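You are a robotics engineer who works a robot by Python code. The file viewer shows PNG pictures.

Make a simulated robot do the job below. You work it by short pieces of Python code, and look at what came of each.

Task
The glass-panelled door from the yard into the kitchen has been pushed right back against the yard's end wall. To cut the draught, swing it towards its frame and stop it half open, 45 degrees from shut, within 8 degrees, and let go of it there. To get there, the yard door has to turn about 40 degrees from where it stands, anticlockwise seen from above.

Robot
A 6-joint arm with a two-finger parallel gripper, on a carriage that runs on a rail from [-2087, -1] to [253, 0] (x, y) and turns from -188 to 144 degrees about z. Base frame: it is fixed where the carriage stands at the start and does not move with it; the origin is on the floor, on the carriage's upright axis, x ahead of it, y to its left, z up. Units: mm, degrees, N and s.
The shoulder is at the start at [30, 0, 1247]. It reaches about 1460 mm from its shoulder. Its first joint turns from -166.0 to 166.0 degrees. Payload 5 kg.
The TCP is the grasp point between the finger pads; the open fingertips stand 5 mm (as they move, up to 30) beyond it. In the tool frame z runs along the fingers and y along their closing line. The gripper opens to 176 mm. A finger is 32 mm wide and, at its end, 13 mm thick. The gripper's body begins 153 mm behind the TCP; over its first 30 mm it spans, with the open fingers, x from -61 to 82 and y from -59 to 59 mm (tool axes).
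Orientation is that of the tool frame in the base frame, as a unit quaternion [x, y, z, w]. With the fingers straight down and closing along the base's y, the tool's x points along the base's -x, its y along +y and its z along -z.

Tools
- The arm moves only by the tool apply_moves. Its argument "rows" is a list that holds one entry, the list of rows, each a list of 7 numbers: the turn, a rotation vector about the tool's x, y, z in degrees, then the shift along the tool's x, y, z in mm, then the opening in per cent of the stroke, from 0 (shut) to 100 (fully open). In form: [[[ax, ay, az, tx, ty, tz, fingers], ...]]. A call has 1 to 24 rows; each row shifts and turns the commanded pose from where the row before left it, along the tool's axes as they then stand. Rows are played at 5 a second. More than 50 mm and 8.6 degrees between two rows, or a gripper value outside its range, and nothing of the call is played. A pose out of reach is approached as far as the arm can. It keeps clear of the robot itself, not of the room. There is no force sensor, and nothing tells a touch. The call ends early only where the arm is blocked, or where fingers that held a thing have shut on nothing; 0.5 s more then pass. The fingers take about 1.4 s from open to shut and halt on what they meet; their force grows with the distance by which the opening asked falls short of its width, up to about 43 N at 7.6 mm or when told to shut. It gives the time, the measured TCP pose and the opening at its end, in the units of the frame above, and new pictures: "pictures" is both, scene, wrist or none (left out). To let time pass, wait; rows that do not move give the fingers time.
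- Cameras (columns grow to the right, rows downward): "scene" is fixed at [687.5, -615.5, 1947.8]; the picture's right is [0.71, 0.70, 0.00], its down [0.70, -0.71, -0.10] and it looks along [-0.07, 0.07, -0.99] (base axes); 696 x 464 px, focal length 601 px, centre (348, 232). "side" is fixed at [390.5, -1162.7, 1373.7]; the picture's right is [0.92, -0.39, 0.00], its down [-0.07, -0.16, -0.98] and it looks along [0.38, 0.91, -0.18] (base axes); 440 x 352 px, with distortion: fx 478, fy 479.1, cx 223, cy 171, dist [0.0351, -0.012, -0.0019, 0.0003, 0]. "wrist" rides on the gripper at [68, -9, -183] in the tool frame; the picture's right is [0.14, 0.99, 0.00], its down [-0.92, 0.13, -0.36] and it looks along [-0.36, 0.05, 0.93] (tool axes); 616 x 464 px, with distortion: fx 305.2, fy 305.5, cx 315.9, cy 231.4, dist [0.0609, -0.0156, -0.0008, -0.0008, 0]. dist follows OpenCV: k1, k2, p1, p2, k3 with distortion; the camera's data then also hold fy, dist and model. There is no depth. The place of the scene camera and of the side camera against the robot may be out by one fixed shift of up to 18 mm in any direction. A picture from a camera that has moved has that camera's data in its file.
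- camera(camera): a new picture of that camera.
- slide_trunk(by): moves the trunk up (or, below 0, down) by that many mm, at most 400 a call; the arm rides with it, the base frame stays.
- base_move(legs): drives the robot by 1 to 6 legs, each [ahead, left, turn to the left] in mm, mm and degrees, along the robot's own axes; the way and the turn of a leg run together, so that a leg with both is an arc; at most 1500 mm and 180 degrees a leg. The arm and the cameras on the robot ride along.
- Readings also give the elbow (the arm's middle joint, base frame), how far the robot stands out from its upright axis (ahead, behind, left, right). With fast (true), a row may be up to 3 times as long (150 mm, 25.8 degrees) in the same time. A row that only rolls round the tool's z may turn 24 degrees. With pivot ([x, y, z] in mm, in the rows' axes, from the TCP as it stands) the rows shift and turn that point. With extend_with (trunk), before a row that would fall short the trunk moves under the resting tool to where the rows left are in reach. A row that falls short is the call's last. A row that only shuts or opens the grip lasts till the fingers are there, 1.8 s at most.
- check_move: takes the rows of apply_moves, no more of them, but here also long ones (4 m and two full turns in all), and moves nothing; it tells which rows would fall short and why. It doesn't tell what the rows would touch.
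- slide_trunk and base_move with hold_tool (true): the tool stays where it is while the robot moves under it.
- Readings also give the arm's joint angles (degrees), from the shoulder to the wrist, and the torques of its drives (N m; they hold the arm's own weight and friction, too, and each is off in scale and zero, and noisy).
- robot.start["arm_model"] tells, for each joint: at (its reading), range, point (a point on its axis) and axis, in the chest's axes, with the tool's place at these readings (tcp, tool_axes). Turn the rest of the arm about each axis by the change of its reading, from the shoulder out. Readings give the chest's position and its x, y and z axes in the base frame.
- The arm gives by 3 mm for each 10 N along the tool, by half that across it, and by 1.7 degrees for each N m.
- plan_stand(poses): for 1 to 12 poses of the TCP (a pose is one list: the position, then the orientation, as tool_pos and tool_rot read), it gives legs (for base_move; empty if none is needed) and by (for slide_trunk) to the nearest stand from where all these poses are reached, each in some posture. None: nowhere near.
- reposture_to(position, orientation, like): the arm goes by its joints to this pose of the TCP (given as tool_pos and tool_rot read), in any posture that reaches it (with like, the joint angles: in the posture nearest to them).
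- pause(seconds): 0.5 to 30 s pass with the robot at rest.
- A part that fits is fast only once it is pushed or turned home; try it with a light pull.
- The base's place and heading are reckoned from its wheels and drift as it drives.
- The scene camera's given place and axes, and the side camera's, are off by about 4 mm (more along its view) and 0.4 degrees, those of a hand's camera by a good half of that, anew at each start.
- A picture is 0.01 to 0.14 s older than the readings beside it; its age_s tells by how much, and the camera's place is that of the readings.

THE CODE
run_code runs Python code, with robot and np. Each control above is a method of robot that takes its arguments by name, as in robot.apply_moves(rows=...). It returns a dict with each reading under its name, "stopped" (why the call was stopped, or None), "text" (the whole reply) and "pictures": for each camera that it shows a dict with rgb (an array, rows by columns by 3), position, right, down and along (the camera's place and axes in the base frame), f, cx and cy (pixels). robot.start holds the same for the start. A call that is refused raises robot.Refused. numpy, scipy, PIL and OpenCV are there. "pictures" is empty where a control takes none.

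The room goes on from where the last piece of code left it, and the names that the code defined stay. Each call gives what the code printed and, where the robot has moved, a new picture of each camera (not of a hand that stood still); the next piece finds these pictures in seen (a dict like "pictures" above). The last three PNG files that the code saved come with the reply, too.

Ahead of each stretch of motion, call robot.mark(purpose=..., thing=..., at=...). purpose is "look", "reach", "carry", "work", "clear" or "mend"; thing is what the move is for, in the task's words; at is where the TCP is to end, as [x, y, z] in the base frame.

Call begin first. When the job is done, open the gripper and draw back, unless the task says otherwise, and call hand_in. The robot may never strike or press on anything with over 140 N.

Request:
begin()

```text
The code runs in /workdir/runs/start0.
t: 0.0
tool_pos: [582.3, -359.9, 1331.6]
tool_rot: [0.0, 1.0, 0.0, -0.001]
grip_width: 175.7
joint angles: [33.1, 16.4, 0.0, 103.2, 0.0, 60.4, -33.1]
joint torques: [-0.71, -47.31, -0.47, -19.83, 0.12, 0.44, 0.26]
elbow: [219.7, -123.2, 1858.6]
trunk travel left (down, up): [-214.0, 136.0]
robot x, y, heading: [3.7, 4.3, 0.2]
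stands out: [650.0, 2317.0, 345.0, 479.0]
chest position: [-0.5, -0.6, 1247.8]
chest axes: [[1.0, 0.0, 0.0], [0.0, 1.0, 0.0], [0.0, 0.0, 1.0]]
at 0 s; pictures: scene, wrist, side
```

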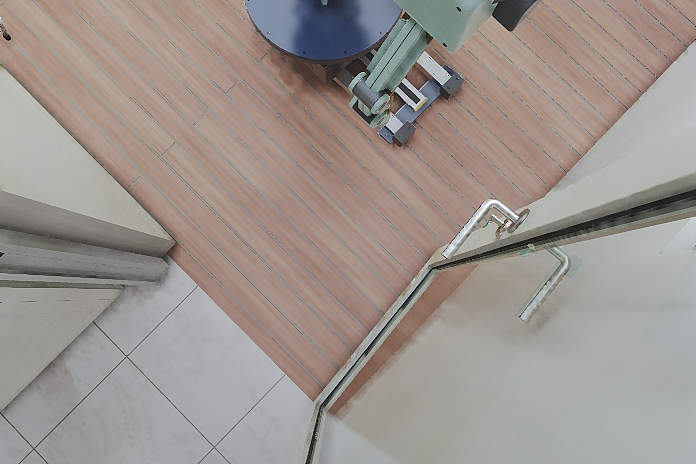

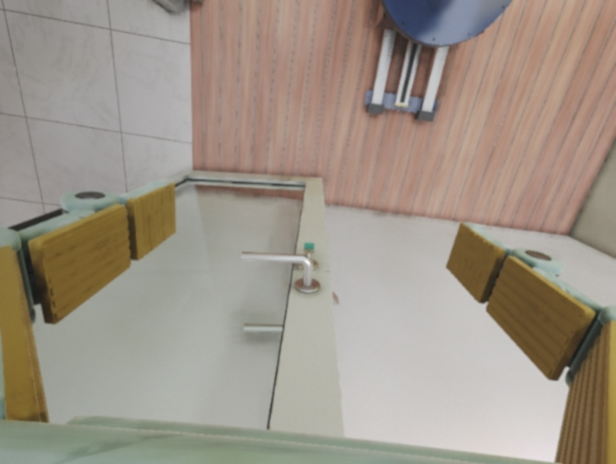

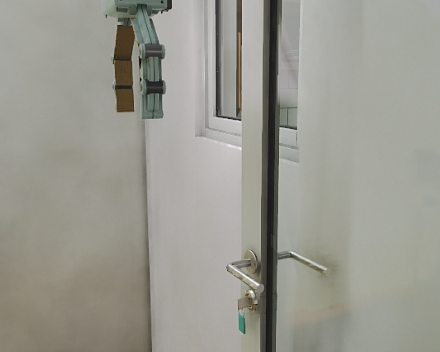

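```python
import cv2, json
from PIL import Image
S=robot.start
print(S.keys())
for k,v in S.items():
    if k not in('pictures',): print(k, v)
for n,p in S['pictures'].items():
    print(n,{k:v for k,v in p.items() if k!='rgb'})
    im=Image.fromarray(p['rgb']); im=im.resize((im.width*2,im.height*2),Image.LANCZOS); im.save(f'{n}0.png')
```

```text
dict_keys(['stopped', 'text', 't', 'tool_pos', 'tool_rot', 'grip_width', 'joint angles', 'joint torques', 'elbow', 'trunk travel left (down, up)', 'robot x, y, heading', 'stands out', 'chest position', 'chest axes', 'pictures', 'arm_model'])
stopped None
text t: 0.0
tool_pos: [582.3, -359.9, 1331.6]
tool_rot: [0.0, 1.0, 0.0, -0.001]
grip_width: 175.7
joint angles: [33.1, 16.4, 0.0, 103.2, 0.0, 60.4, -33.1]
joint torques: [-0.71, -47.31, -0.47, -19.83, 0.12, 0.44, 0.26]
elbow: [219.7, -123.2, 1858.6]
trunk travel left (down, up): [-214.0, 136.0]
robot x, y, heading: [3.7, 4.3, 0.2]
stands out: [650.0, 2317.0, 345.0, 479.0]
chest position: [-0.5, -0.6, 1247.8]
chest axes: [[1.0, 0.0, 0.0], [0.0, 1.0, 0.0], [0.0, 0.0, 1.0]]
t 0.0
tool_pos [582.3, -359.9, 1331.6]
tool_rot [0.0, 1.0, 0.0, -0.001]
grip_width 175.7
joint angles [33.1, 16.4, 0.0, 103.2, 0.0, 60.4, -33.1]
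joint torques [-0.71, -47.31, -0.47, -19.83, 0.12, 0.44, 0.26]
elbow [219.7, -123.2, 1858.6]
trunk travel left (down, up) [-214.0, 136.0]
robot x, y, heading [3.7, 4.3, 0.2]
stands out [650.0, 2317.0, 345.0, 479.0]
chest position [-0.5, -0.6, 1247.8]
chest axes [[1.0, 0.0, 0.0], [0.0, 1.0, 0.0], [0.0, 0.0, 1.0]]
arm_model {'at': [33.07, 16.45, 0.0, 103.15, 0.0, 60.4, -33.08], 'range': [[-164.0, 164.0], [-84.0, 118.0], [0.0, 0.0], [2.0, 147.0], [-164.0, 164.0], [-115.0, 115.0], [-172.0, 172.0]], 'point': [[30.0, 0.0, -178.0], [30.0, 0.0, 0.0], [76.3, -30.1, 186.9], [220.3, -123.9, 610.3], [348.6, -207.5, 575.0], [581.7, -359.3, 417.0], [581.7, -359.3, 347.0]], 'axis': [[0.0, 0.0, -1.0], [0.5457, 0.838, 0.0], [0.0, 0.0, 0.0], [0.5457, 0.838, 0.0], [0.7286, -0.4745, -0.494], [0.5457, 0.838, 0.0], [0.0, 0.0, -1.0]], 'slides': [False, False, False, False, False, False, False], 'tcp': [581.7, -359.3, 84.0], 'tool_axes': [[-1.0, -0.0001, 0.0], [-0.0001, 1.0, 0.0], [0.0, 0.0, -1.0]]}
scene {'position': array([ 687.5, -615.5, 1947.8]), 'right': array([0.71  , 0.7042, 0.    ]), 'down': array([ 0.7005, -0.7062, -0.103 ]), 'along': array([-0.0725,  0.0731, -0.9947]), 'f': 600.8, 'cx': 348.0, 'cy': 232.0, 'age_s': 0.049}
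wrist {'position': array([ 514. , -368.8, 1514.5]), 'right': array([-1.390e-01,  9.903e-01,  3.000e-04]), 'down': array([0.9233, 0.1294, 0.3618]), 'along': array([ 0.3582,  0.0506, -0.9322]), 'f': 305.2, 'cx': 315.9, 'cy': 231.4, 'fy': 305.5, 'dist': array([ 0.0609, -0.0156, -0.0008, -0.0008,  0.    ]), 'model': 'radial', 'age_s': 0.034}
side {'position': array([  390.5, -1162.7,  1373.7]), 'right': array([ 0.9206, -0.3906,  0.    ]), 'down': array([-0.0689, -0.1623, -0.9843]), 'along': array([ 0.3845,  0.9061, -0.1764]), 'f': 478.0, 'cx': 223.0, 'cy': 171.0, 'fy': 479.1, 'dist': array([ 0.0351, -0.012 , -0.0019,  0.0003,  0.    ]), 'model': 'radial', 'age_s': 0.089}
at 0 s; pictures: scene0.png, wrist0.png, side0.png
```

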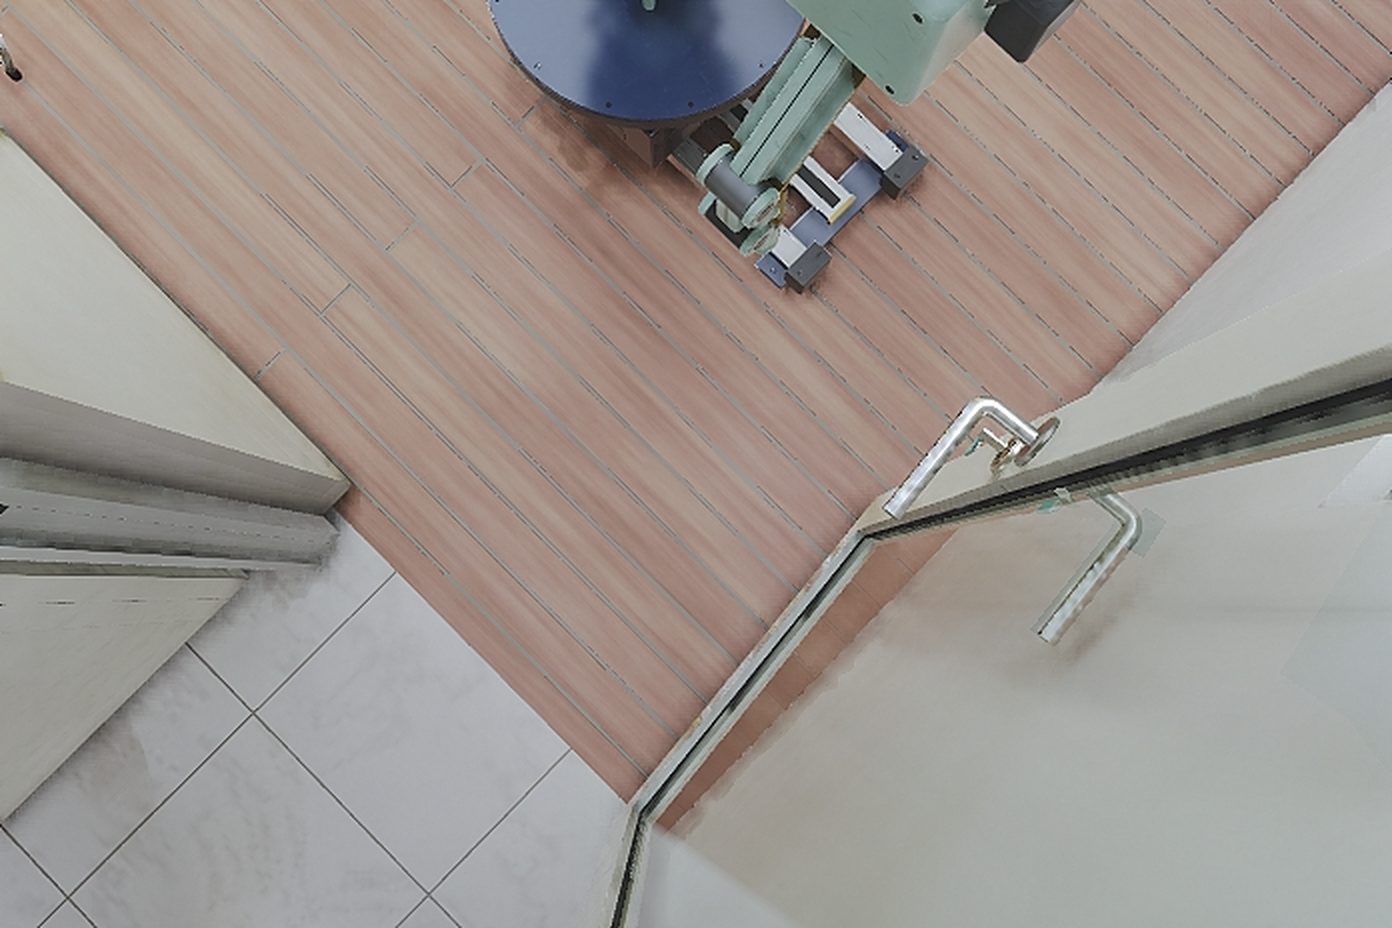

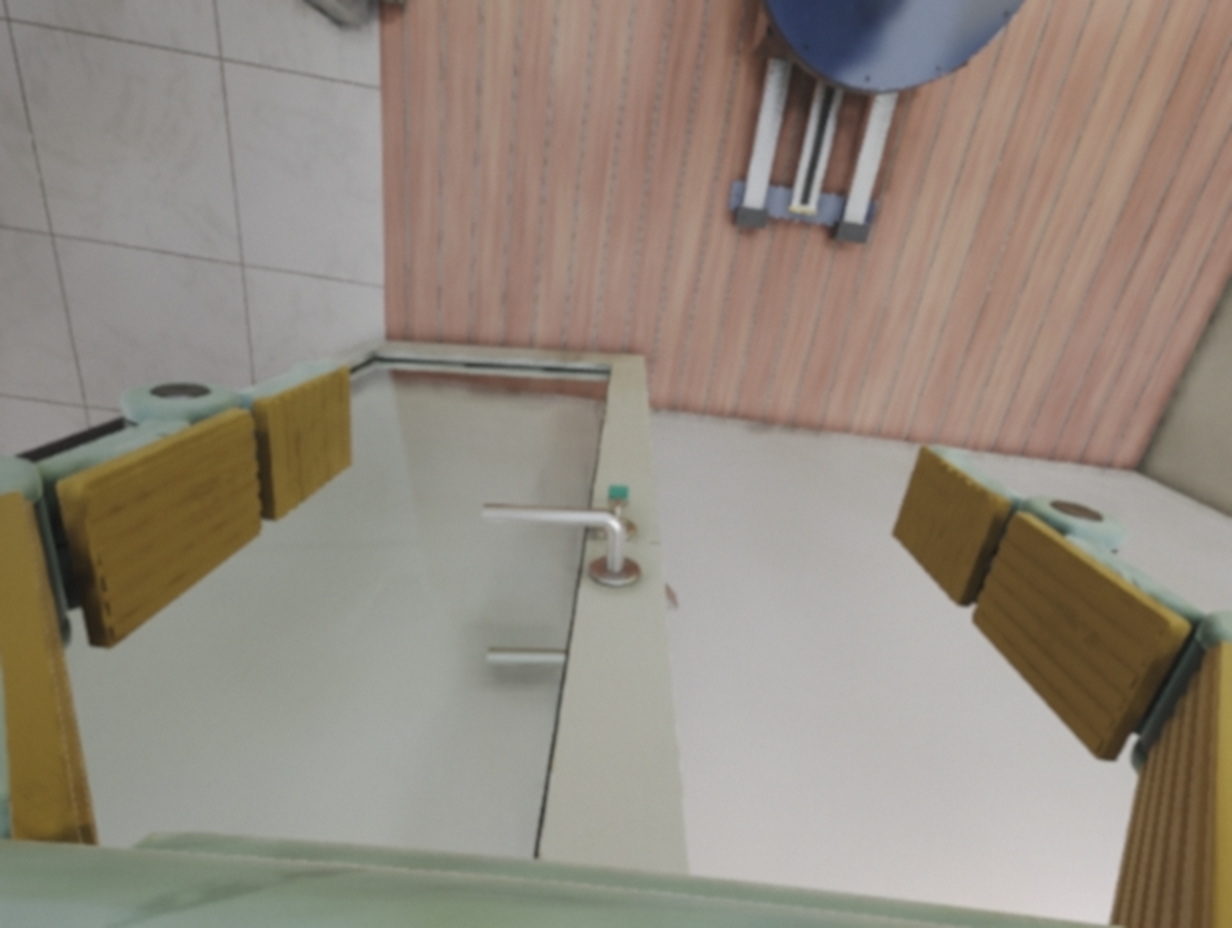

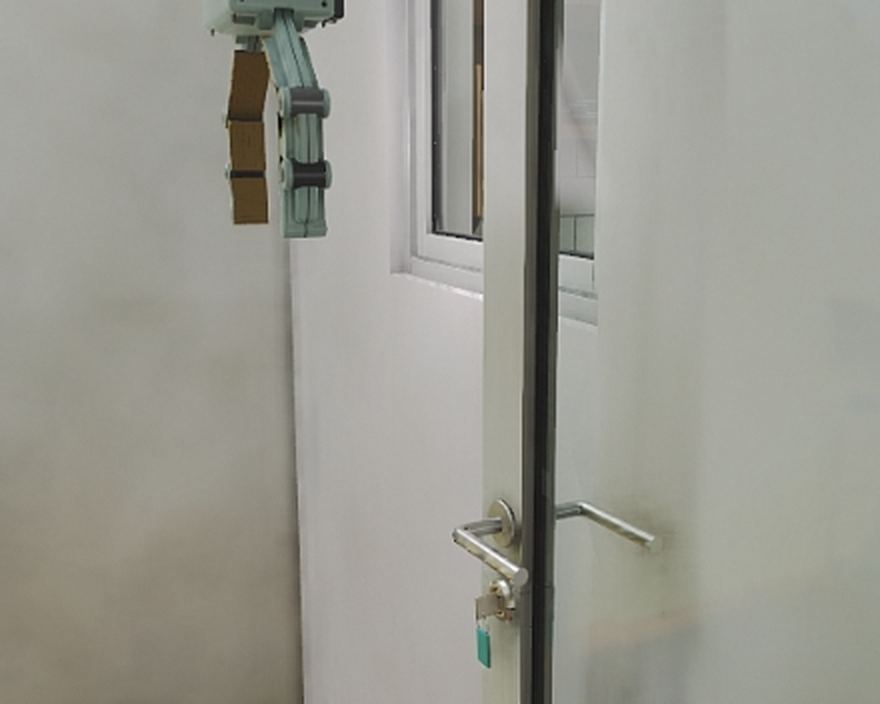

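```python
P0=S['pictures']
def crop(p,box,scale,name,grid=10):
    x0,y0,x1,y1=box
    im=cv2.resize(p['rgb'][y0:y1,x0:x1],None,fx=scale,fy=scale,interpolation=cv2.INTER_CUBIC).copy()
    for x in range((x0//grid+1)*grid,x1,grid):
        X=int((x-x0+0.5)*scale); cv2.line(im,(X,0),(X,8),(255,0,0),1); cv2.putText(im,str(x),(X-12,20),0,0.35,(255,0,0),1)
    for y in range((y0//grid+1)*grid,y1,grid):
        Y=int((y-y0+0.5)*scale); cv2.line(im,(0,Y),(8,Y),(255,0,0),1); cv2.putText(im,str(y),(10,Y+4),0,0.35,(255,0,0),1)
    Image.fromarray(im).save(name)
crop(P0['scene'],(420,180,590,330),6,'a.png')
crop(P0['wrist'],(225,230,355,345),8,'b.png')
crop(P0['side'],(215,235,345,345),8,'c.png')
```

```text
at 0 s; pictures: a.png, b.png, c.png
```

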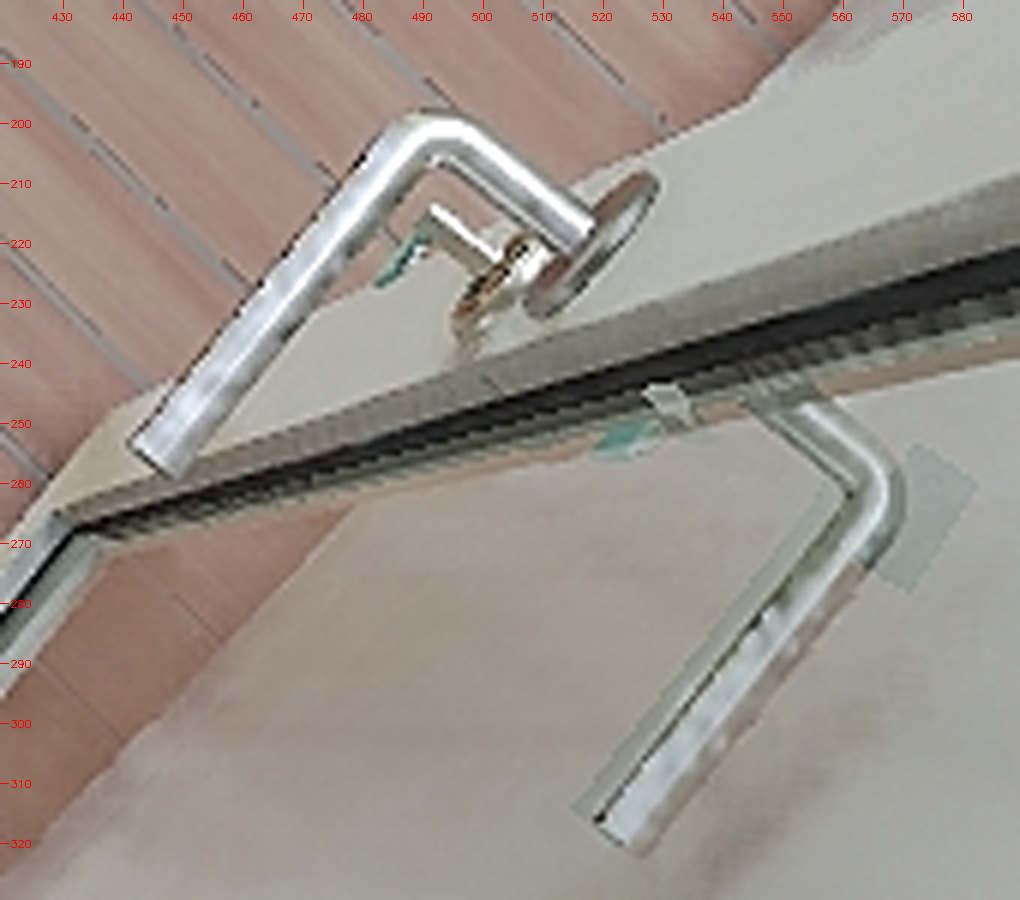

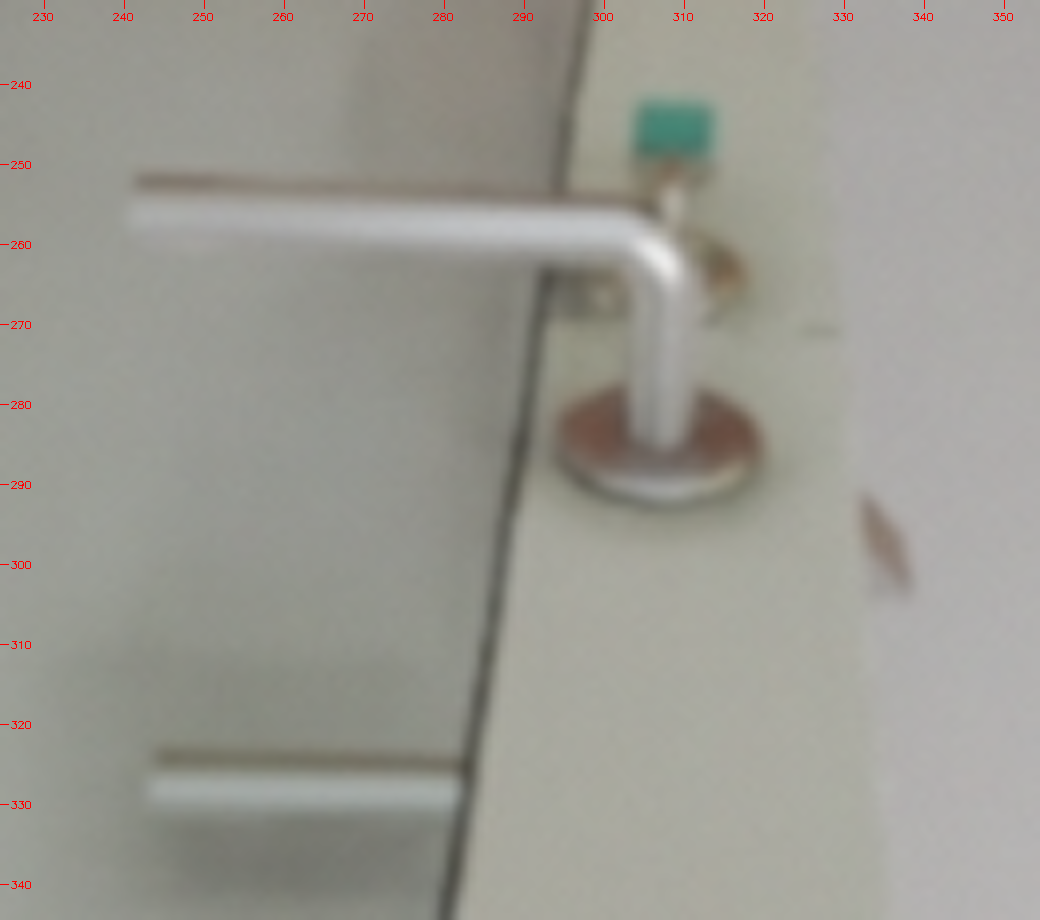

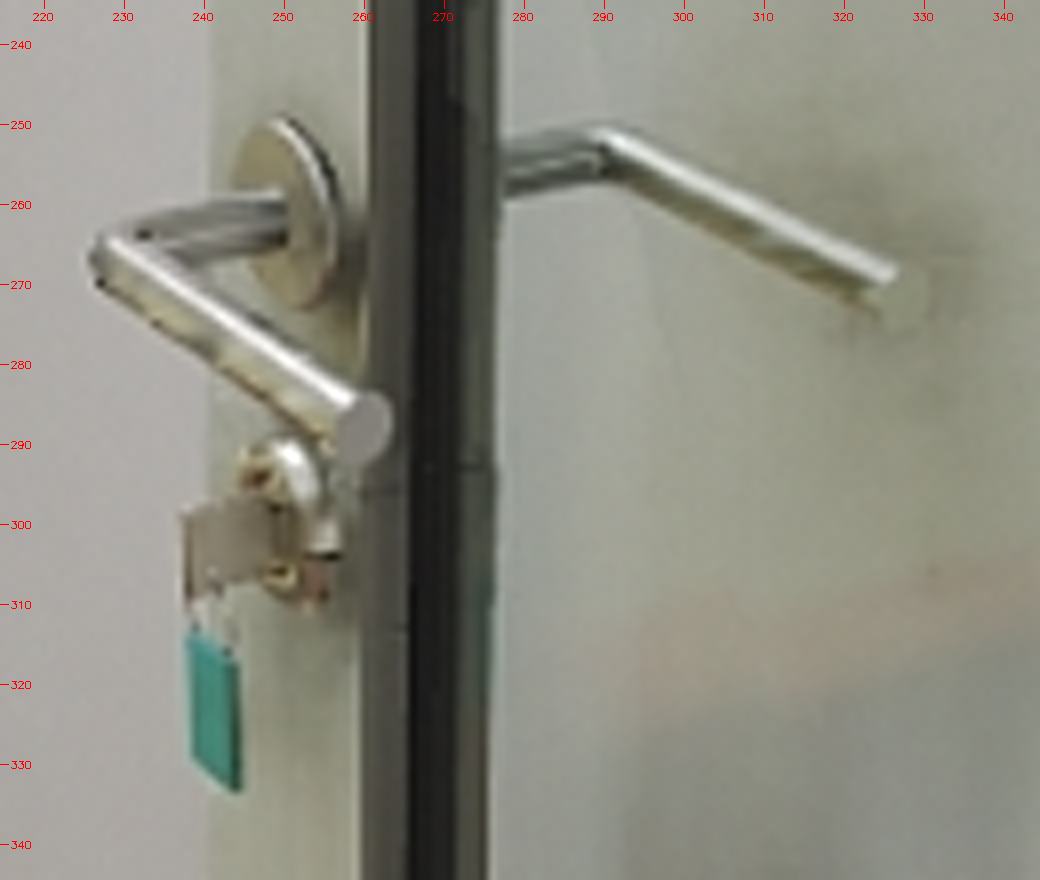

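```python
np.set_printoptions(precision=1,suppress=True)
def ray(p,u,v):
    K=np.array([[p['f'],0,p['cx']],[0,p.get('fy',p['f']),p['cy']],[0,0,1.]])
    d=np.array(p.get('dist',np.zeros(5)),float)
    x,y=cv2.undistortPoints(np.array([[[u,v]]],float),K,d)[0,0]
    r=x*np.array(p['right'])+y*np.array(p['down'])+np.array(p['along'])
    return np.array(p['position'],float), r/np.linalg.norm(r)
def proj(p,X):
    X=np.atleast_2d(X)-p['position']
    R=np.array([p['right'],p['down'],p['along']])
    Xc=X@R.T
    K=np.array([[p['f'],0,p['cx']],[0,p.get('fy',p['f']),p['cy']],[0,0,1.]])
    d=np.array(p.get('dist',np.zeros(5)),float)
    return cv2.projectPoints(Xc.astype(float),np.zeros(3),np.zeros(3),K,d)[0][:,0]
def tri(obs):
    A=np.zeros((3,3));b=np.zeros(3);rs=[]
    for p,u,v in obs:
        o,r=ray(p,u,v);M=np.eye(3)-np.outer(r,r);A+=M;b+=M@o;rs.append((o,M))
    X=np.linalg.solve(A,b)
    return X,np.array([np.linalg.norm(M@(X-o)) for o,M in rs])
def onz(p,u,v,z=0):
    o,r=ray(p,u,v);return o+r*(z-o[2])/r[2]
sc,wr,sd=P0['scene'],P0['wrist'],P0['side']
pts={'tip':[(sc,445.3,256),(wr,240.8,254.8),(sd,260,288)],
'corner':[(sc,491,199.5),(wr,307.8,257.5),(sd,228,266)],
'rose':[(sc,517,219),(wr,307,284),(sd,249.5,261.5)],
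'tip2':[(sc,523,318.5),(wr,243.3,327),(sd,327.3,271.5)],
'tag':[(sc,486,223),(wr,308.7,245.5),(sd,241.3,323)]}
for k,o in pts.items():
    print(k,tri(o),'| sc+sd',tri([o[0],o[2]]),'| wr+sd',tri(o[1:]), '| sc+wr',tri(o[:2]))
print('threshold scene',[onz(sc,u/2,v/2) for u,v in[(338,513),(396,572),(571,747),(626,802)]])
print('threshold wrist',[onz(wr,u/2,v/2) for u,v in[(380,20),(381,87),(384,286),(386,340)]])
print('door foot scene',[onz(sc,u/2,v/2) for u,v in[(628,802),(700,712),(800,588),(875,497)]])
print('door foot wrist',[onz(wr,u/2,v/2) for u,v in[(386,341),(520,348),(643,355)]])
print('wall scene',[onz(sc,u/2,v/2) for u,v in[(1100,381),(1390,82),(0,130),(352,484)]])
print('wall wrist',[onz(wr,u/2,v/2) for u,v in[(652,409),(1138,470)]])
crop(sc,(280,350,390,464),8,'a.png')
crop(wr,(160,155,340,215),6,'b.png')
crop(sc,(110,210,220,310),8,'c.png')
```

```text
tip (array([ 756.1, -467.8, 1029.3]), array([4.1, 5.6, 2. ])) | sc+sd (array([ 753.1, -469.7, 1028.7]), array([0.9, 0.9])) | wr+sd (array([ 759.3, -465.8, 1027.8]), array([3.3, 3.3])) | sc+wr (array([ 754.3, -467.6, 1039. ]), array([4.2, 4.2]))
corner (array([ 745.6, -353.1, 1029.2]), array([4.9, 6.1, 1.6])) | sc+sd (array([ 742.4, -356.8, 1029.6]), array([0.5, 0.5])) | wr+sd (array([ 749.2, -349.1, 1027.2]), array([2.9, 2.9])) | sc+wr (array([ 743.9, -354.4, 1038.2]), array([5.1, 5.1]))
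rose (array([ 795.6, -347.5, 1030.4]), array([5.3, 7.8, 3.1])) | sc+sd (array([ 791.7, -350.6, 1029.3]), array([0.6, 0.6])) | wr+sd (array([ 800.2, -343.3, 1027.9]), array([4.5, 4.5])) | sc+wr (array([ 791.9, -349.8, 1045. ]), array([5.4, 5.4]))
tip2 (array([ 904.9, -453.9, 1032. ]), array([4.1, 6.3, 2.8])) | sc+sd (array([ 902. , -455.5, 1030.1]), array([0.9, 0.9])) | wr+sd (array([ 909.2, -451.8, 1030.3]), array([3.9, 3.9])) | sc+wr (array([ 900.3, -453.9, 1043.5]), array([4., 4.]))
tag (array([ 776.3, -351.9,  903.6]), array([7. , 8.5, 2.1])) | sc+sd (array([ 771.6, -358.1,  906. ]), array([0.1, 0.1])) | wr+sd (array([ 781.2, -345.8,  899.9]), array([3.8, 3.8])) | sc+wr (array([ 774.7, -353.3,  913.8]), array([7.4, 7.4]))
threshold scene [array([ 189.3, -938.2,    0. ]), array([ 325.1, -937.9,    0. ]), array([ 723.1, -933.7,    0. ]), array([ 845.8, -932.4,    0. ])]
threshold wrist [array([ 216.8, -923.6,    0. ]), array([ 332.1, -925. ,    0. ]), array([ 734.4, -927.9,    0. ]), array([ 861.4, -925.1,    0. ])]
door foot scene [array([ 848. , -930.2,    0. ]), array([ 830.2, -750.3,    0. ]), array([ 806.2, -497. ,    0. ]), array([ 790. , -305.8,    0. ])]
door foot wrist [array([ 863.8, -925.1,    0. ]), array([ 833.5, -602.2,    0. ]), array([ 807.7, -298.9,    0. ])]
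wall scene [array([919.9,  91.9,   0. ]), array([920.1, 810.6,   0. ]), array([-680.4, -894.7,    0. ]), array([ 171.2, -889.7,    0. ])]
wall wrist [array([ 941.9, -255.7,    0. ]), array([ 934.2, 1016.9,    0. ])]
at 0 s; pictures: a.png, b.png, c.png
```

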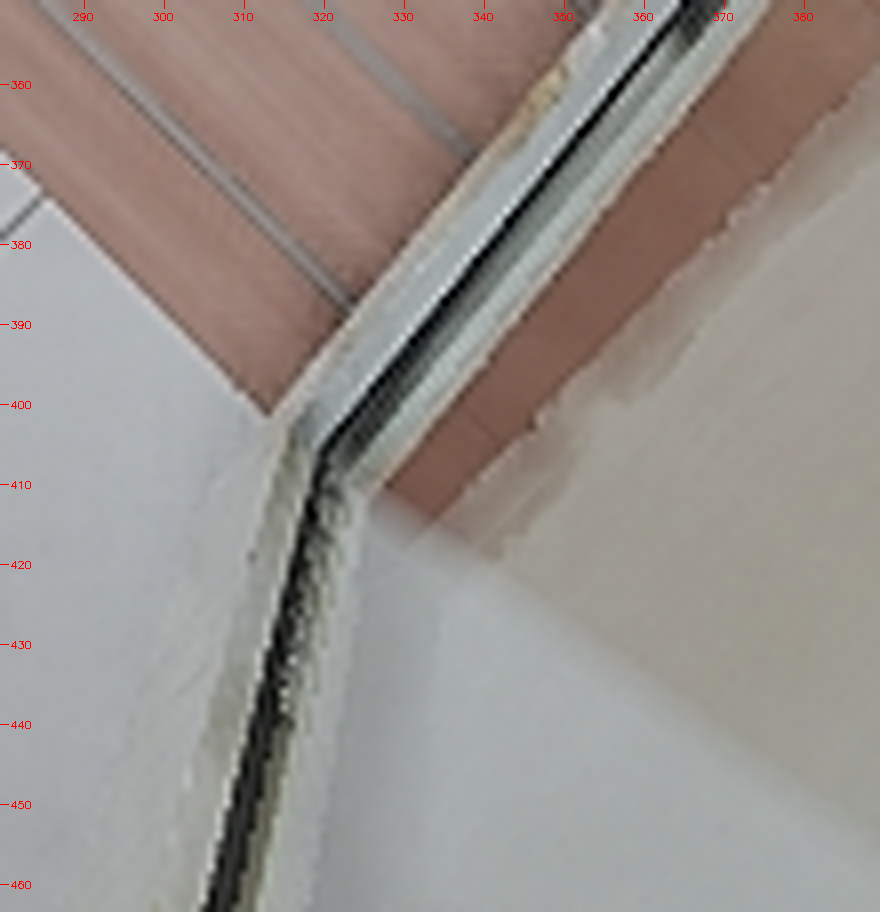

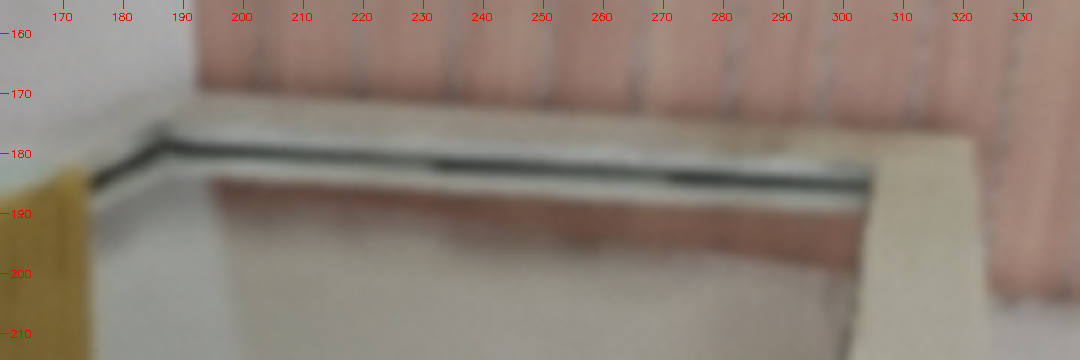

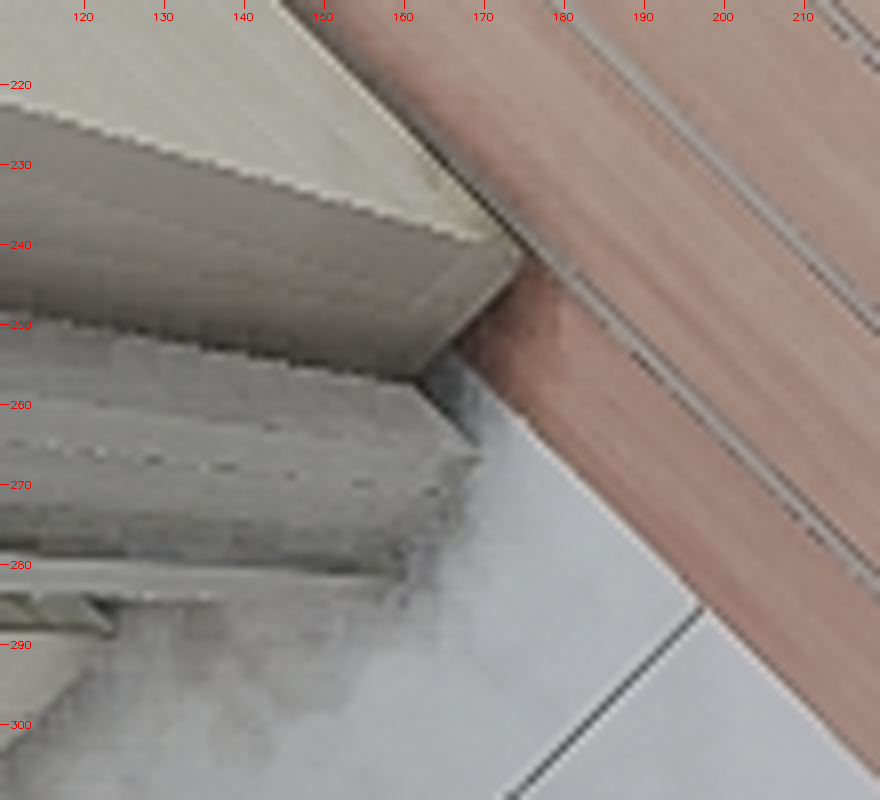

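```python
print([onz(sc,u,v) for u,v in[(175,242),(161.5,257.5),(169.5,266),(160,282),(123.5,288)]])
def rect(p,box,z,res,name,enh=False):
    x0,x1,y0,y1=box
    xs=np.arange(x0,x1,res);ys=np.arange(y1,y0,-res)
    X,Y=np.meshgrid(xs,ys);Pn=np.c_[X.ravel(),Y.ravel(),np.full(X.size,z)]
    uv=proj(p,Pn).reshape(X.shape+(2,)).astype(np.float32)
    im=cv2.remap(p['rgb'],uv[...,0],uv[...,1],cv2.INTER_CUBIC)
    if enh: im=np.clip((im.astype(float)-enh[0])*255/(enh[1]-enh[0]),0,255).astype(np.uint8)
    im=im.copy()
    for x in range((x0//50+1)*50,x1,50):
        c=int((x-x0)/res);cv2.line(im,(c,0),(c,8),(255,0,0));cv2.putText(im,str(x),(c-12,20),0,0.35,(255,0,0))
    for y in range((y0//50+1)*50,y1,50):
        r=int((y1-y)/res);cv2.line(im,(0,r),(8,r),(255,0,0));cv2.putText(im,str(y),(10,r+4),0,0.35,(255,0,0))
    Image.fromarray(im).save(name)
# average several frames to lower the grain
def avg(name,n=6):
    ps=[robot.camera(camera=name)['pictures'][name] for _ in range(n)]
    p=dict(ps[-1]);p['rgb']=np.mean([q['rgb'] for q in ps],0).round().astype(np.uint8);return p
sc,wr,sd=avg('scene'),avg('wrist'),avg('side')
rect(sc,(50,1100,-1200,-200),0,1,'a.png')
rect(wr,(50,1100,-1200,-200),0,1,'b.png')
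q=dict(sc);q['rgb']=np.clip((sc['rgb'].astype(float)-140)*255/60,0,255).astype(np.uint8)
crop(q,(260,370,360,464),10,'c.png')
```

```text
[array([ 168.9, -892. ,    0. ]), array([ 174.4, -957.6,    0. ]), array([ 212.9, -958.3,    0. ]), array([  228.6, -1015.5,     0. ]), array([  159. , -1111.7,     0. ])]
at 0 s; pictures: a.png, b.png, c.png
```

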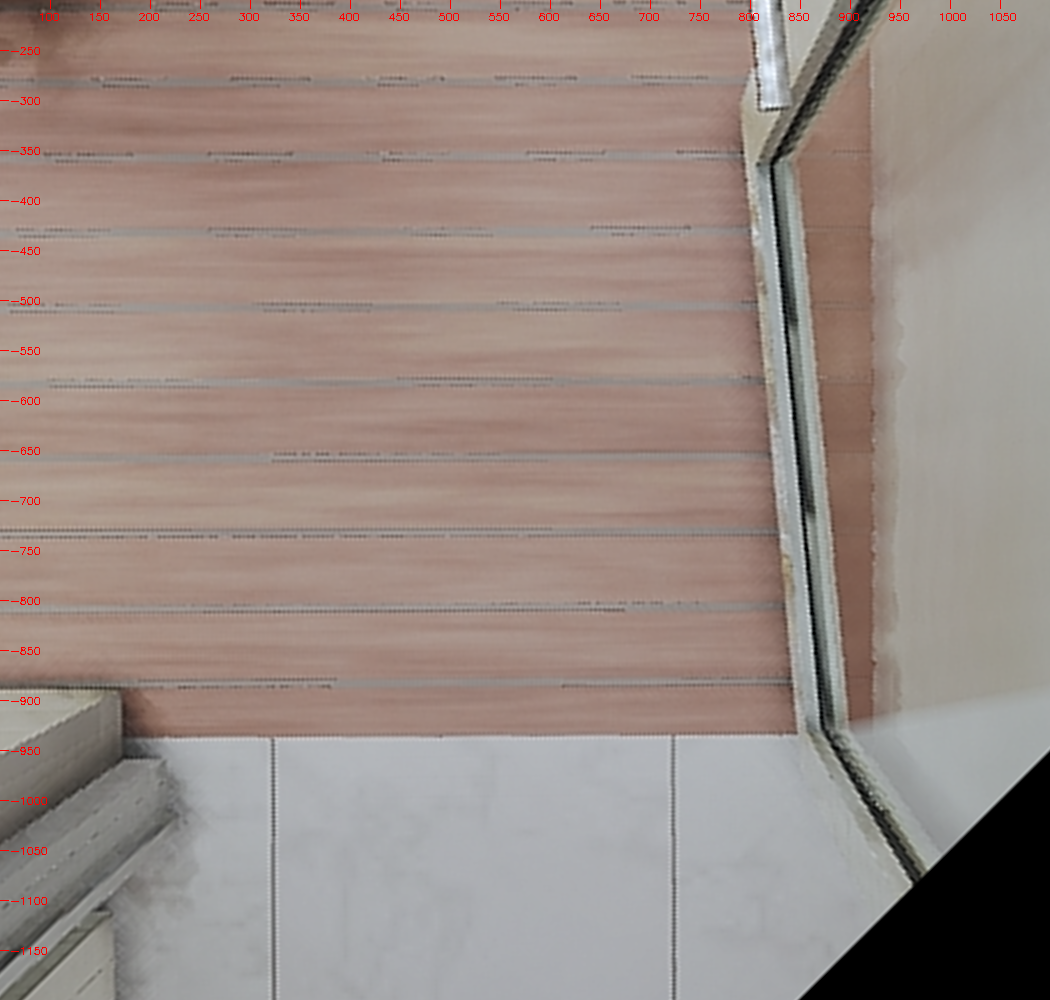

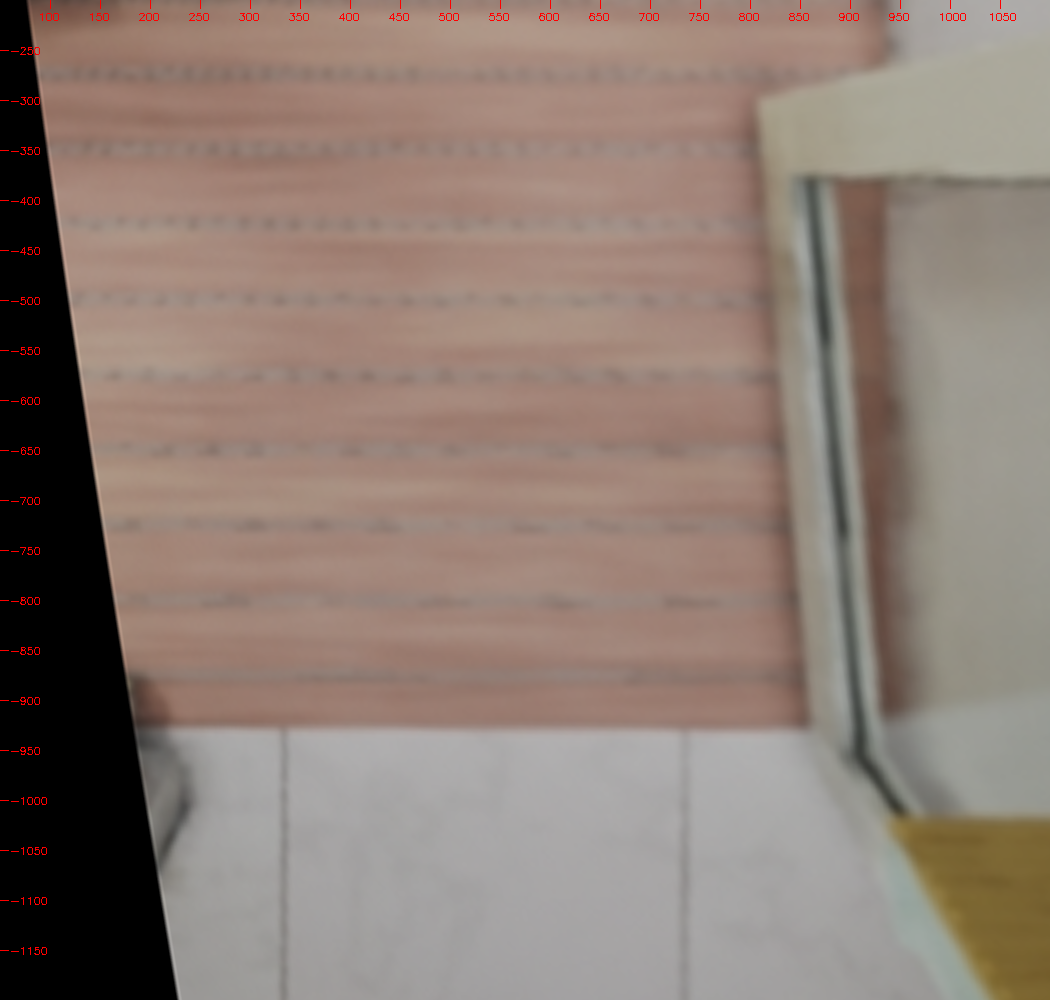

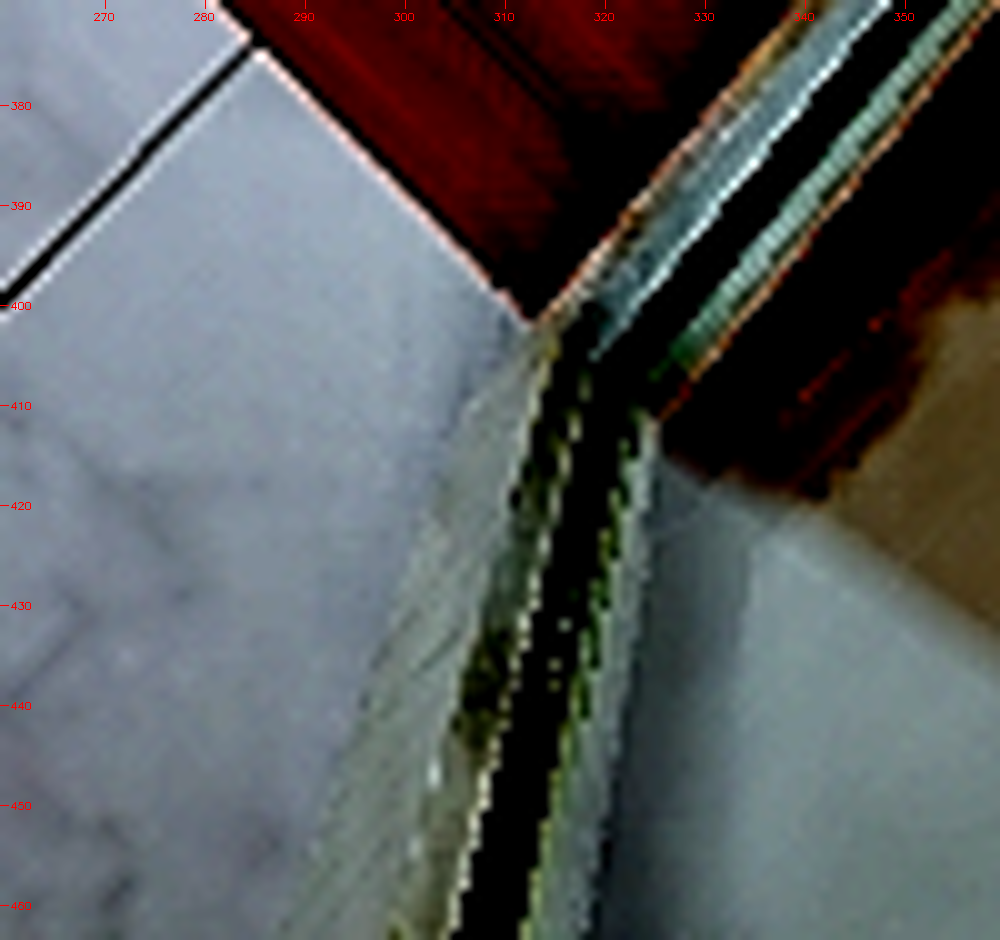

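```python
from scipy.optimize import least_squares
from scipy.spatial.transform import Rotation as Rot, Slerp
print('hinge-side foot',onz(sc,305,412))
crop(sd,(95,10,185,130),8,'a.png')
crop(wr,(0,160,200,340),5,'b.png')
crop(wr,(430,205,616,390),5,'c.png')
def shifted(p,s):
    q=dict(p);q['position']=np.array(p['position'])+s;return q
obs=[dict(sc=(445.3,256),wr=(240.8,254.8),sd=(260,288)),
dict(sc=(491,199.5),wr=(307.8,257.5),sd=(228,266)),
dict(sc=(517,219),wr=(307,284),sd=(249.5,261.5)),
dict(sc=(523,318.5),wr=(243.3,327),sd=(327.3,271.5))]
tcp=np.array(S['tool_pos'])
for sy in(88,-88):
    for sx in(-16,16):
        X=tcp+[sx,sy,-5];print(sx,sy,proj(sd,X),proj(wr,X),proj(sc,X))
AM=S['arm_model']
def fk(q,chest=np.array(S['chest position'])):
    T=np.eye(4);out=[]
    for i in range(7):
        a=np.array(AM['axis'][i]);p=np.array(AM['point'][i])
        out.append(T[:3,:3]@p+T[:3,3]+chest)
        if np.linalg.norm(a)<.5: continue
        R=Rot.from_rotvec(a/np.linalg.norm(a)*np.radians(q[i]-AM['at'][i])).as_matrix()
        M=np.eye(4);M[:3,:3]=R;M[:3,3]=p-R@p;T=T@M
    return T[:3,:3]@np.array(AM['tcp'])+T[:3,3]+chest, T[:3,:3]@np.array(AM['tool_axes']).T, out
def ik(p,R,q0):
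    def f(q):
        a,b,_=fk(q);return np.r_[a-p,500*Rot.from_matrix(b@R.T).as_rotvec(),q[2]]
    return least_squares(f,q0).x
def Rg(ang,tilt=30):
    a=np.radians(ang);t=np.radians(tilt)
    d=np.array([np.cos(a),np.sin(a),0]);n=np.array([np.sin(a),-np.cos(a),0])
    z=n*np.sin(t)+np.array([0,0,-np.cos(t)])
    return np.c_[d,np.cross(z,d),z]
H=np.array([900,-957,0.]);G=np.array([757,-418,1030.])
q=np.array(S['joint angles'])
for th in (0,10,20,30,40):
    Rz=Rot.from_euler('z',th,degrees=True).as_matrix()
    p=H+Rz@(G-H);q=ik(p,Rg(95.2+th),q);o=fk(q)[2]
    print(th,p,q,'elbow',o[3],'wrist',o[5])
```

```text
hinge-side foot [ 851.9 -974.2    0. ]
-16 88 [[122.  110.9]] [[453.4 220.2]] [[491.7 -10.9]]
16 88 [[139.2 110.6]] [[439.2 264.2]] [[513.2   8.9]]
-16 -88 [[145.3 116.7]] [[176.2 182.5]] [[378.1 101. ]]
16 -88 [[165.8 116.2]] [[177.6 230.8]] [[399.6 121.7]]
0 [ 757. -418. 1030.] [ 37.6  40.1  -0.  112.6  78.1  20.3 -26. ] elbow [ 388.4 -276.9 1715.7] wrist [ 591.2 -433.1 1318.4]
10 [ 665.6 -451.  1030. ] [ 46.1  39.    0.  115.7  70.7  27.7 -36.1] elbow [ 337.2 -320.3 1724.4] wrist [ 504.9 -494.7 1318.4]
20 [ 581.3 -499.4 1030. ] [ 54.8  39.5   0.  114.2  58.1  35.4 -41.2] elbow [ 287.5 -366.9 1720.3] wrist [ 430.6 -570.3 1318.4]
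30 [ 506.7 -561.7 1030. ] [ 62.6  41.7  -0.  108.2  45.2  44.3 -44.7] elbow [ 244.1 -413.9 1703. ] wrist [ 370.6 -657.7 1318.4]
40 [ 444. -636. 1030.] [ 68.5  45.5  -0.   98.1  34.2  54.6 -48.3] elbow [ 211.2 -461.1 1670.8] wrist [ 326.7 -754.2 1318.4]
at 0 s; pictures: a.png, b.png, c.png
```

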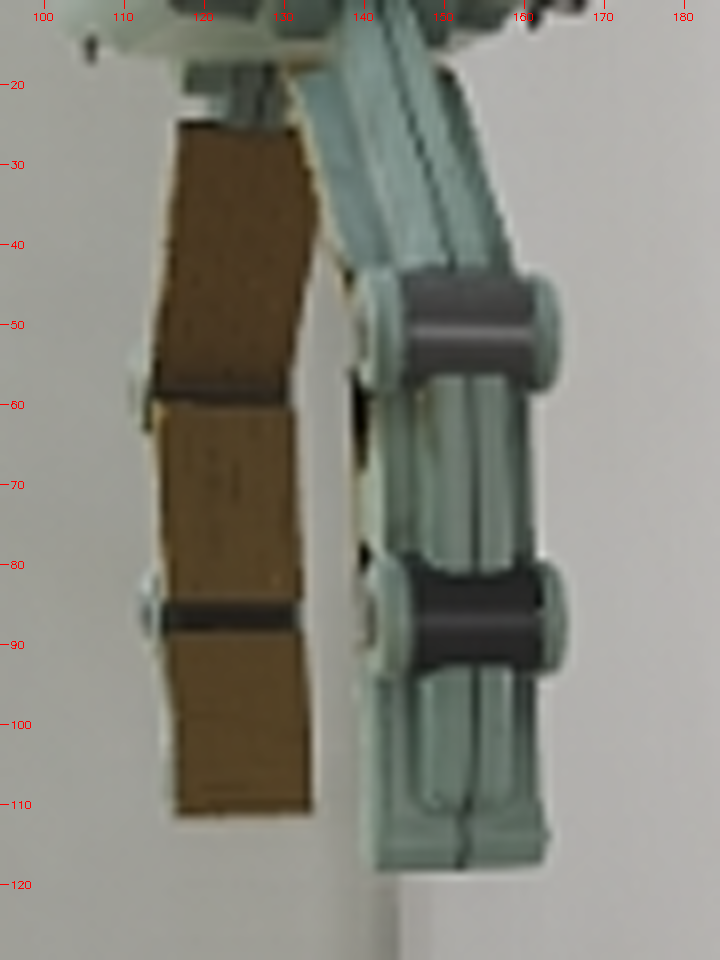

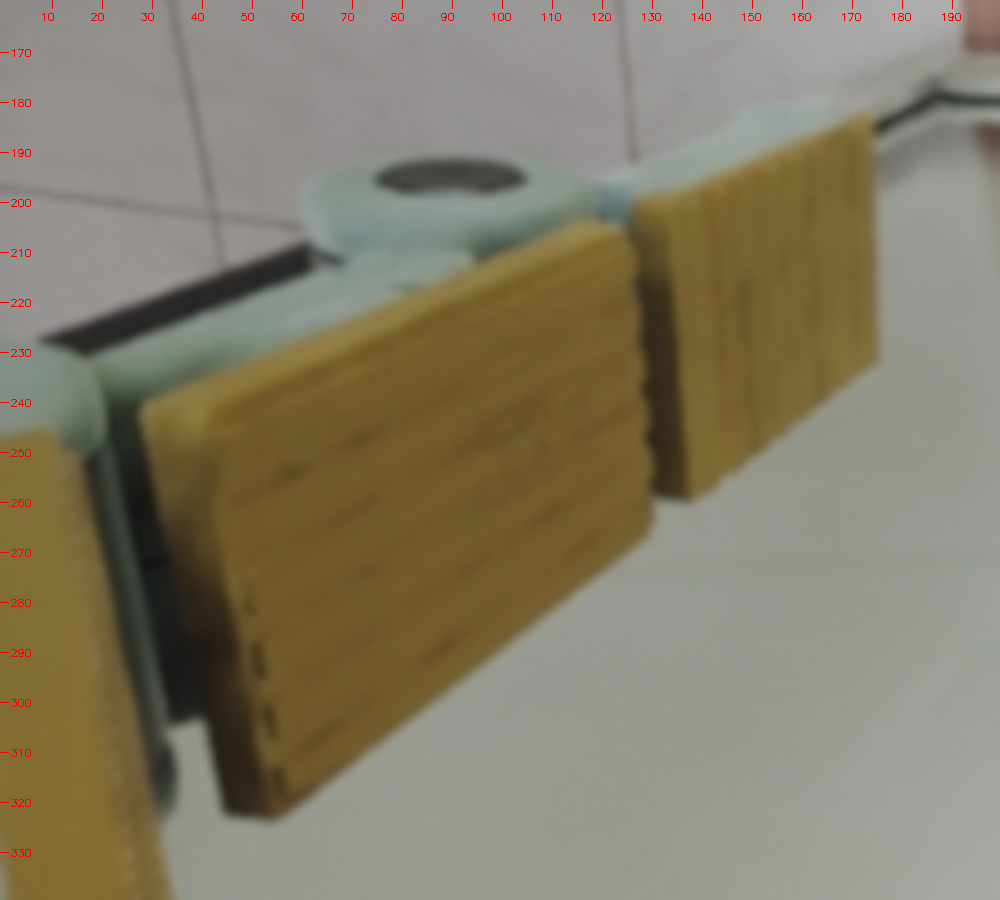

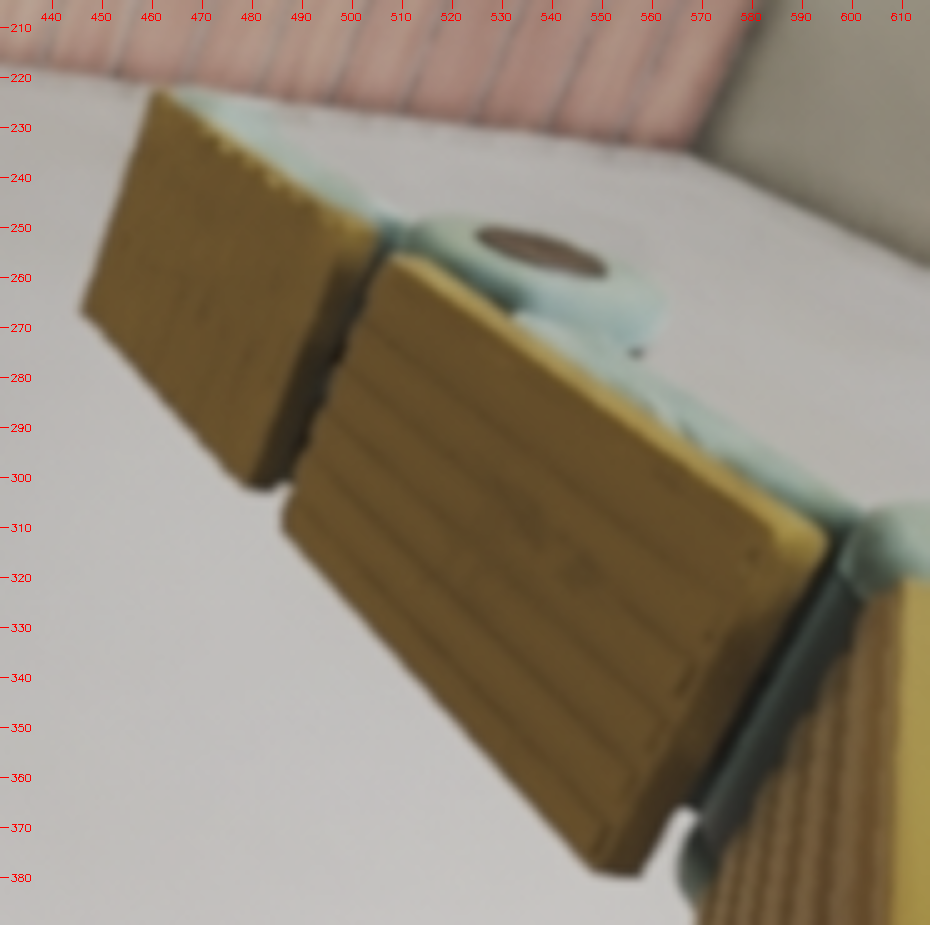

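```python
cmd_p=np.array(S['tool_pos'],float);cmd_R=Rot.from_quat(S['tool_rot']).as_matrix()
def mkrows(poses,p0,R0):
    rows=[]
    for p,R,g in poses:
        rv=np.degrees(Rot.from_matrix(R0.T@R).as_rotvec());t=R0.T@(p-p0)
        rows.append([*map(float,rv),*map(float,t),float(g)]);p0,R0=p,R
    return rows
def ease(n,k=3):
    v=np.array([min(1,(i+.6)/k,(n-i-.4)/k) for i in range(n)]);return np.cumsum(v)/v.sum()
def line(p0,R0,g0,p1,R1,g1,n,k=3):
    sl=Slerp([0,1],Rot.from_matrix([R0,R1]))
    return [(p0+(p1-p0)*s,sl(min(s,1)).as_matrix(),g0+(g1-g0)*min(s,1)) for s in ease(n,k)]
def go(poses,**kw):
    global cmd_p,cmd_R
    r=robot.apply_moves(rows=[mkrows(poses,cmd_p,cmd_R)],**kw)
    cmd_p,cmd_R=poses[-1][0],poses[-1][1]
    print(r['text']);print('err',np.array(r['tool_pos'])-cmd_p,np.degrees((Rot.from_quat(r['tool_rot'])*Rot.from_matrix(cmd_R).inv()).as_rotvec()))
    return r
G=np.array([757,-421,1029.]);R1=Rg(95.2);pre=G-95*R1[:,2]
poses=line(cmd_p,cmd_R,100,pre,R1,30,14)
c=robot.check_move(rows=[mkrows(poses,cmd_p,cmd_R)]);print(c['text'])
print(np.array(mkrows(poses,cmd_p,cmd_R)))
```

```text
every row is in reach
[[ -0.4  -0.4   1.5  -2.3  -1.2   3.9  98.8]
 [ -1.2  -1.1   3.9  -6.1  -3.   10.5  95.4]
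 [ -1.9  -1.7   6.4  -9.9  -4.6  17.1  90. ]
 [ -2.2  -2.    7.4 -11.4  -4.7  20.   83.8]
 [ -2.2  -2.    7.4 -11.3  -4.   20.2  77.5]
 [ -2.2  -2.    7.4 -11.   -3.3  20.4  71.2]
 [ -2.2  -2.    7.4 -10.7  -2.7  20.7  65. ]
 [ -2.2  -2.    7.4 -10.3  -2.1  21.   58.8]
 [ -2.2  -2.    7.4  -9.8  -1.6  21.3  52.5]
 [ -2.2  -2.    7.4  -9.2  -1.2  21.5  46.2]
 [ -2.2  -2.    7.4  -8.6  -0.9  21.8  40. ]
 [ -1.9  -1.7   6.4  -6.9  -0.6  19.1  34.6]
 [ -1.2  -1.1   3.9  -3.9  -0.3  11.9  31.2]
 [ -0.4  -0.4   1.5  -1.4  -0.1   4.5  30. ]]
at 0 s; pictures: scene, wrist, side
```

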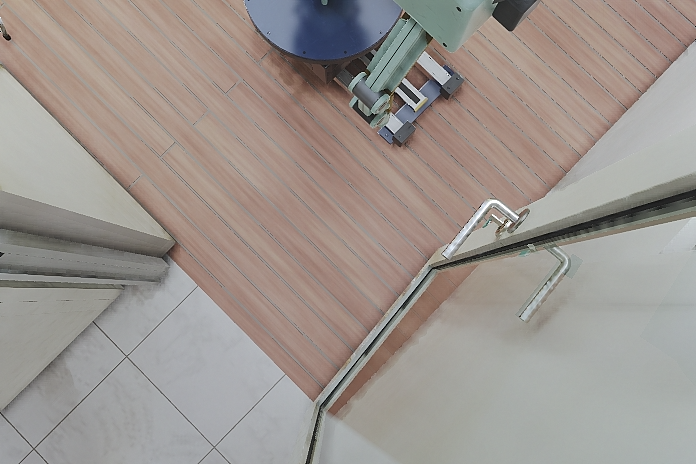

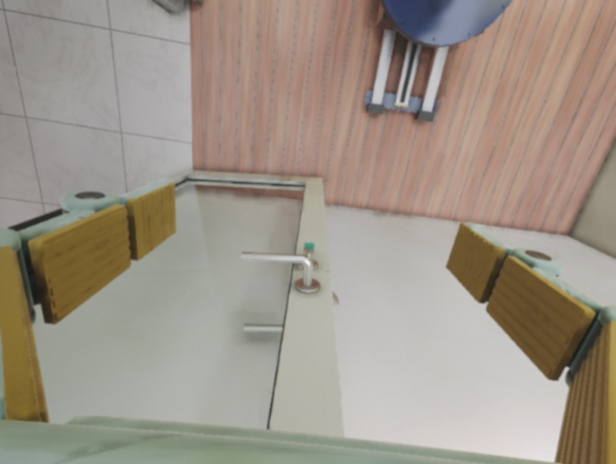

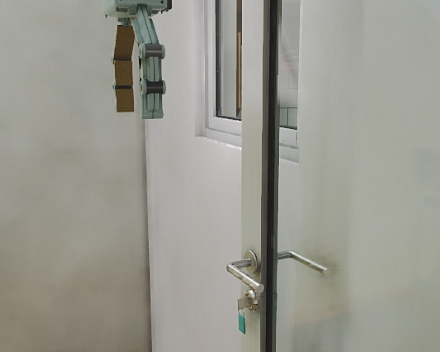

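```python
robot.mark(purpose='reach',thing="the yard door's lever handle",at=G.tolist())
r=go(poses)
```

```text
t: 3.3
tool_pos: [709.5, -424.5, 1110.6]
tool_rot: [0.65, 0.715, 0.19, 0.174]
grip_width: 54.2
joint angles: [40.5, 32.3, 0.0, 115.2, 64.0, 23.3, -13.9]
joint torques: [-0.58, -60.79, -0.26, -14.11, 0.83, 0.71, 0.23]
elbow: [323.6, -248.0, 1771.8]
joints allow a turn about the tool's z of: [190.0, -160.0]
trunk travel left (down, up): [-214.0, 136.0]
robot x, y, heading: [3.7, 4.3, 0.2]
stands out: [759.0, 2317.0, 345.0, 500.0]
chest position: [-0.5, -0.5, 1247.8]
chest axes: [[1.0, 0.0, 0.0], [0.0, 1.0, -0.0001], [0.0, 0.0001, 1.0]]
err [-0.2  0.8 -0.7] [-0.1  0.1  0.2]
at 3 s; pictures: scene, wrist, side
```

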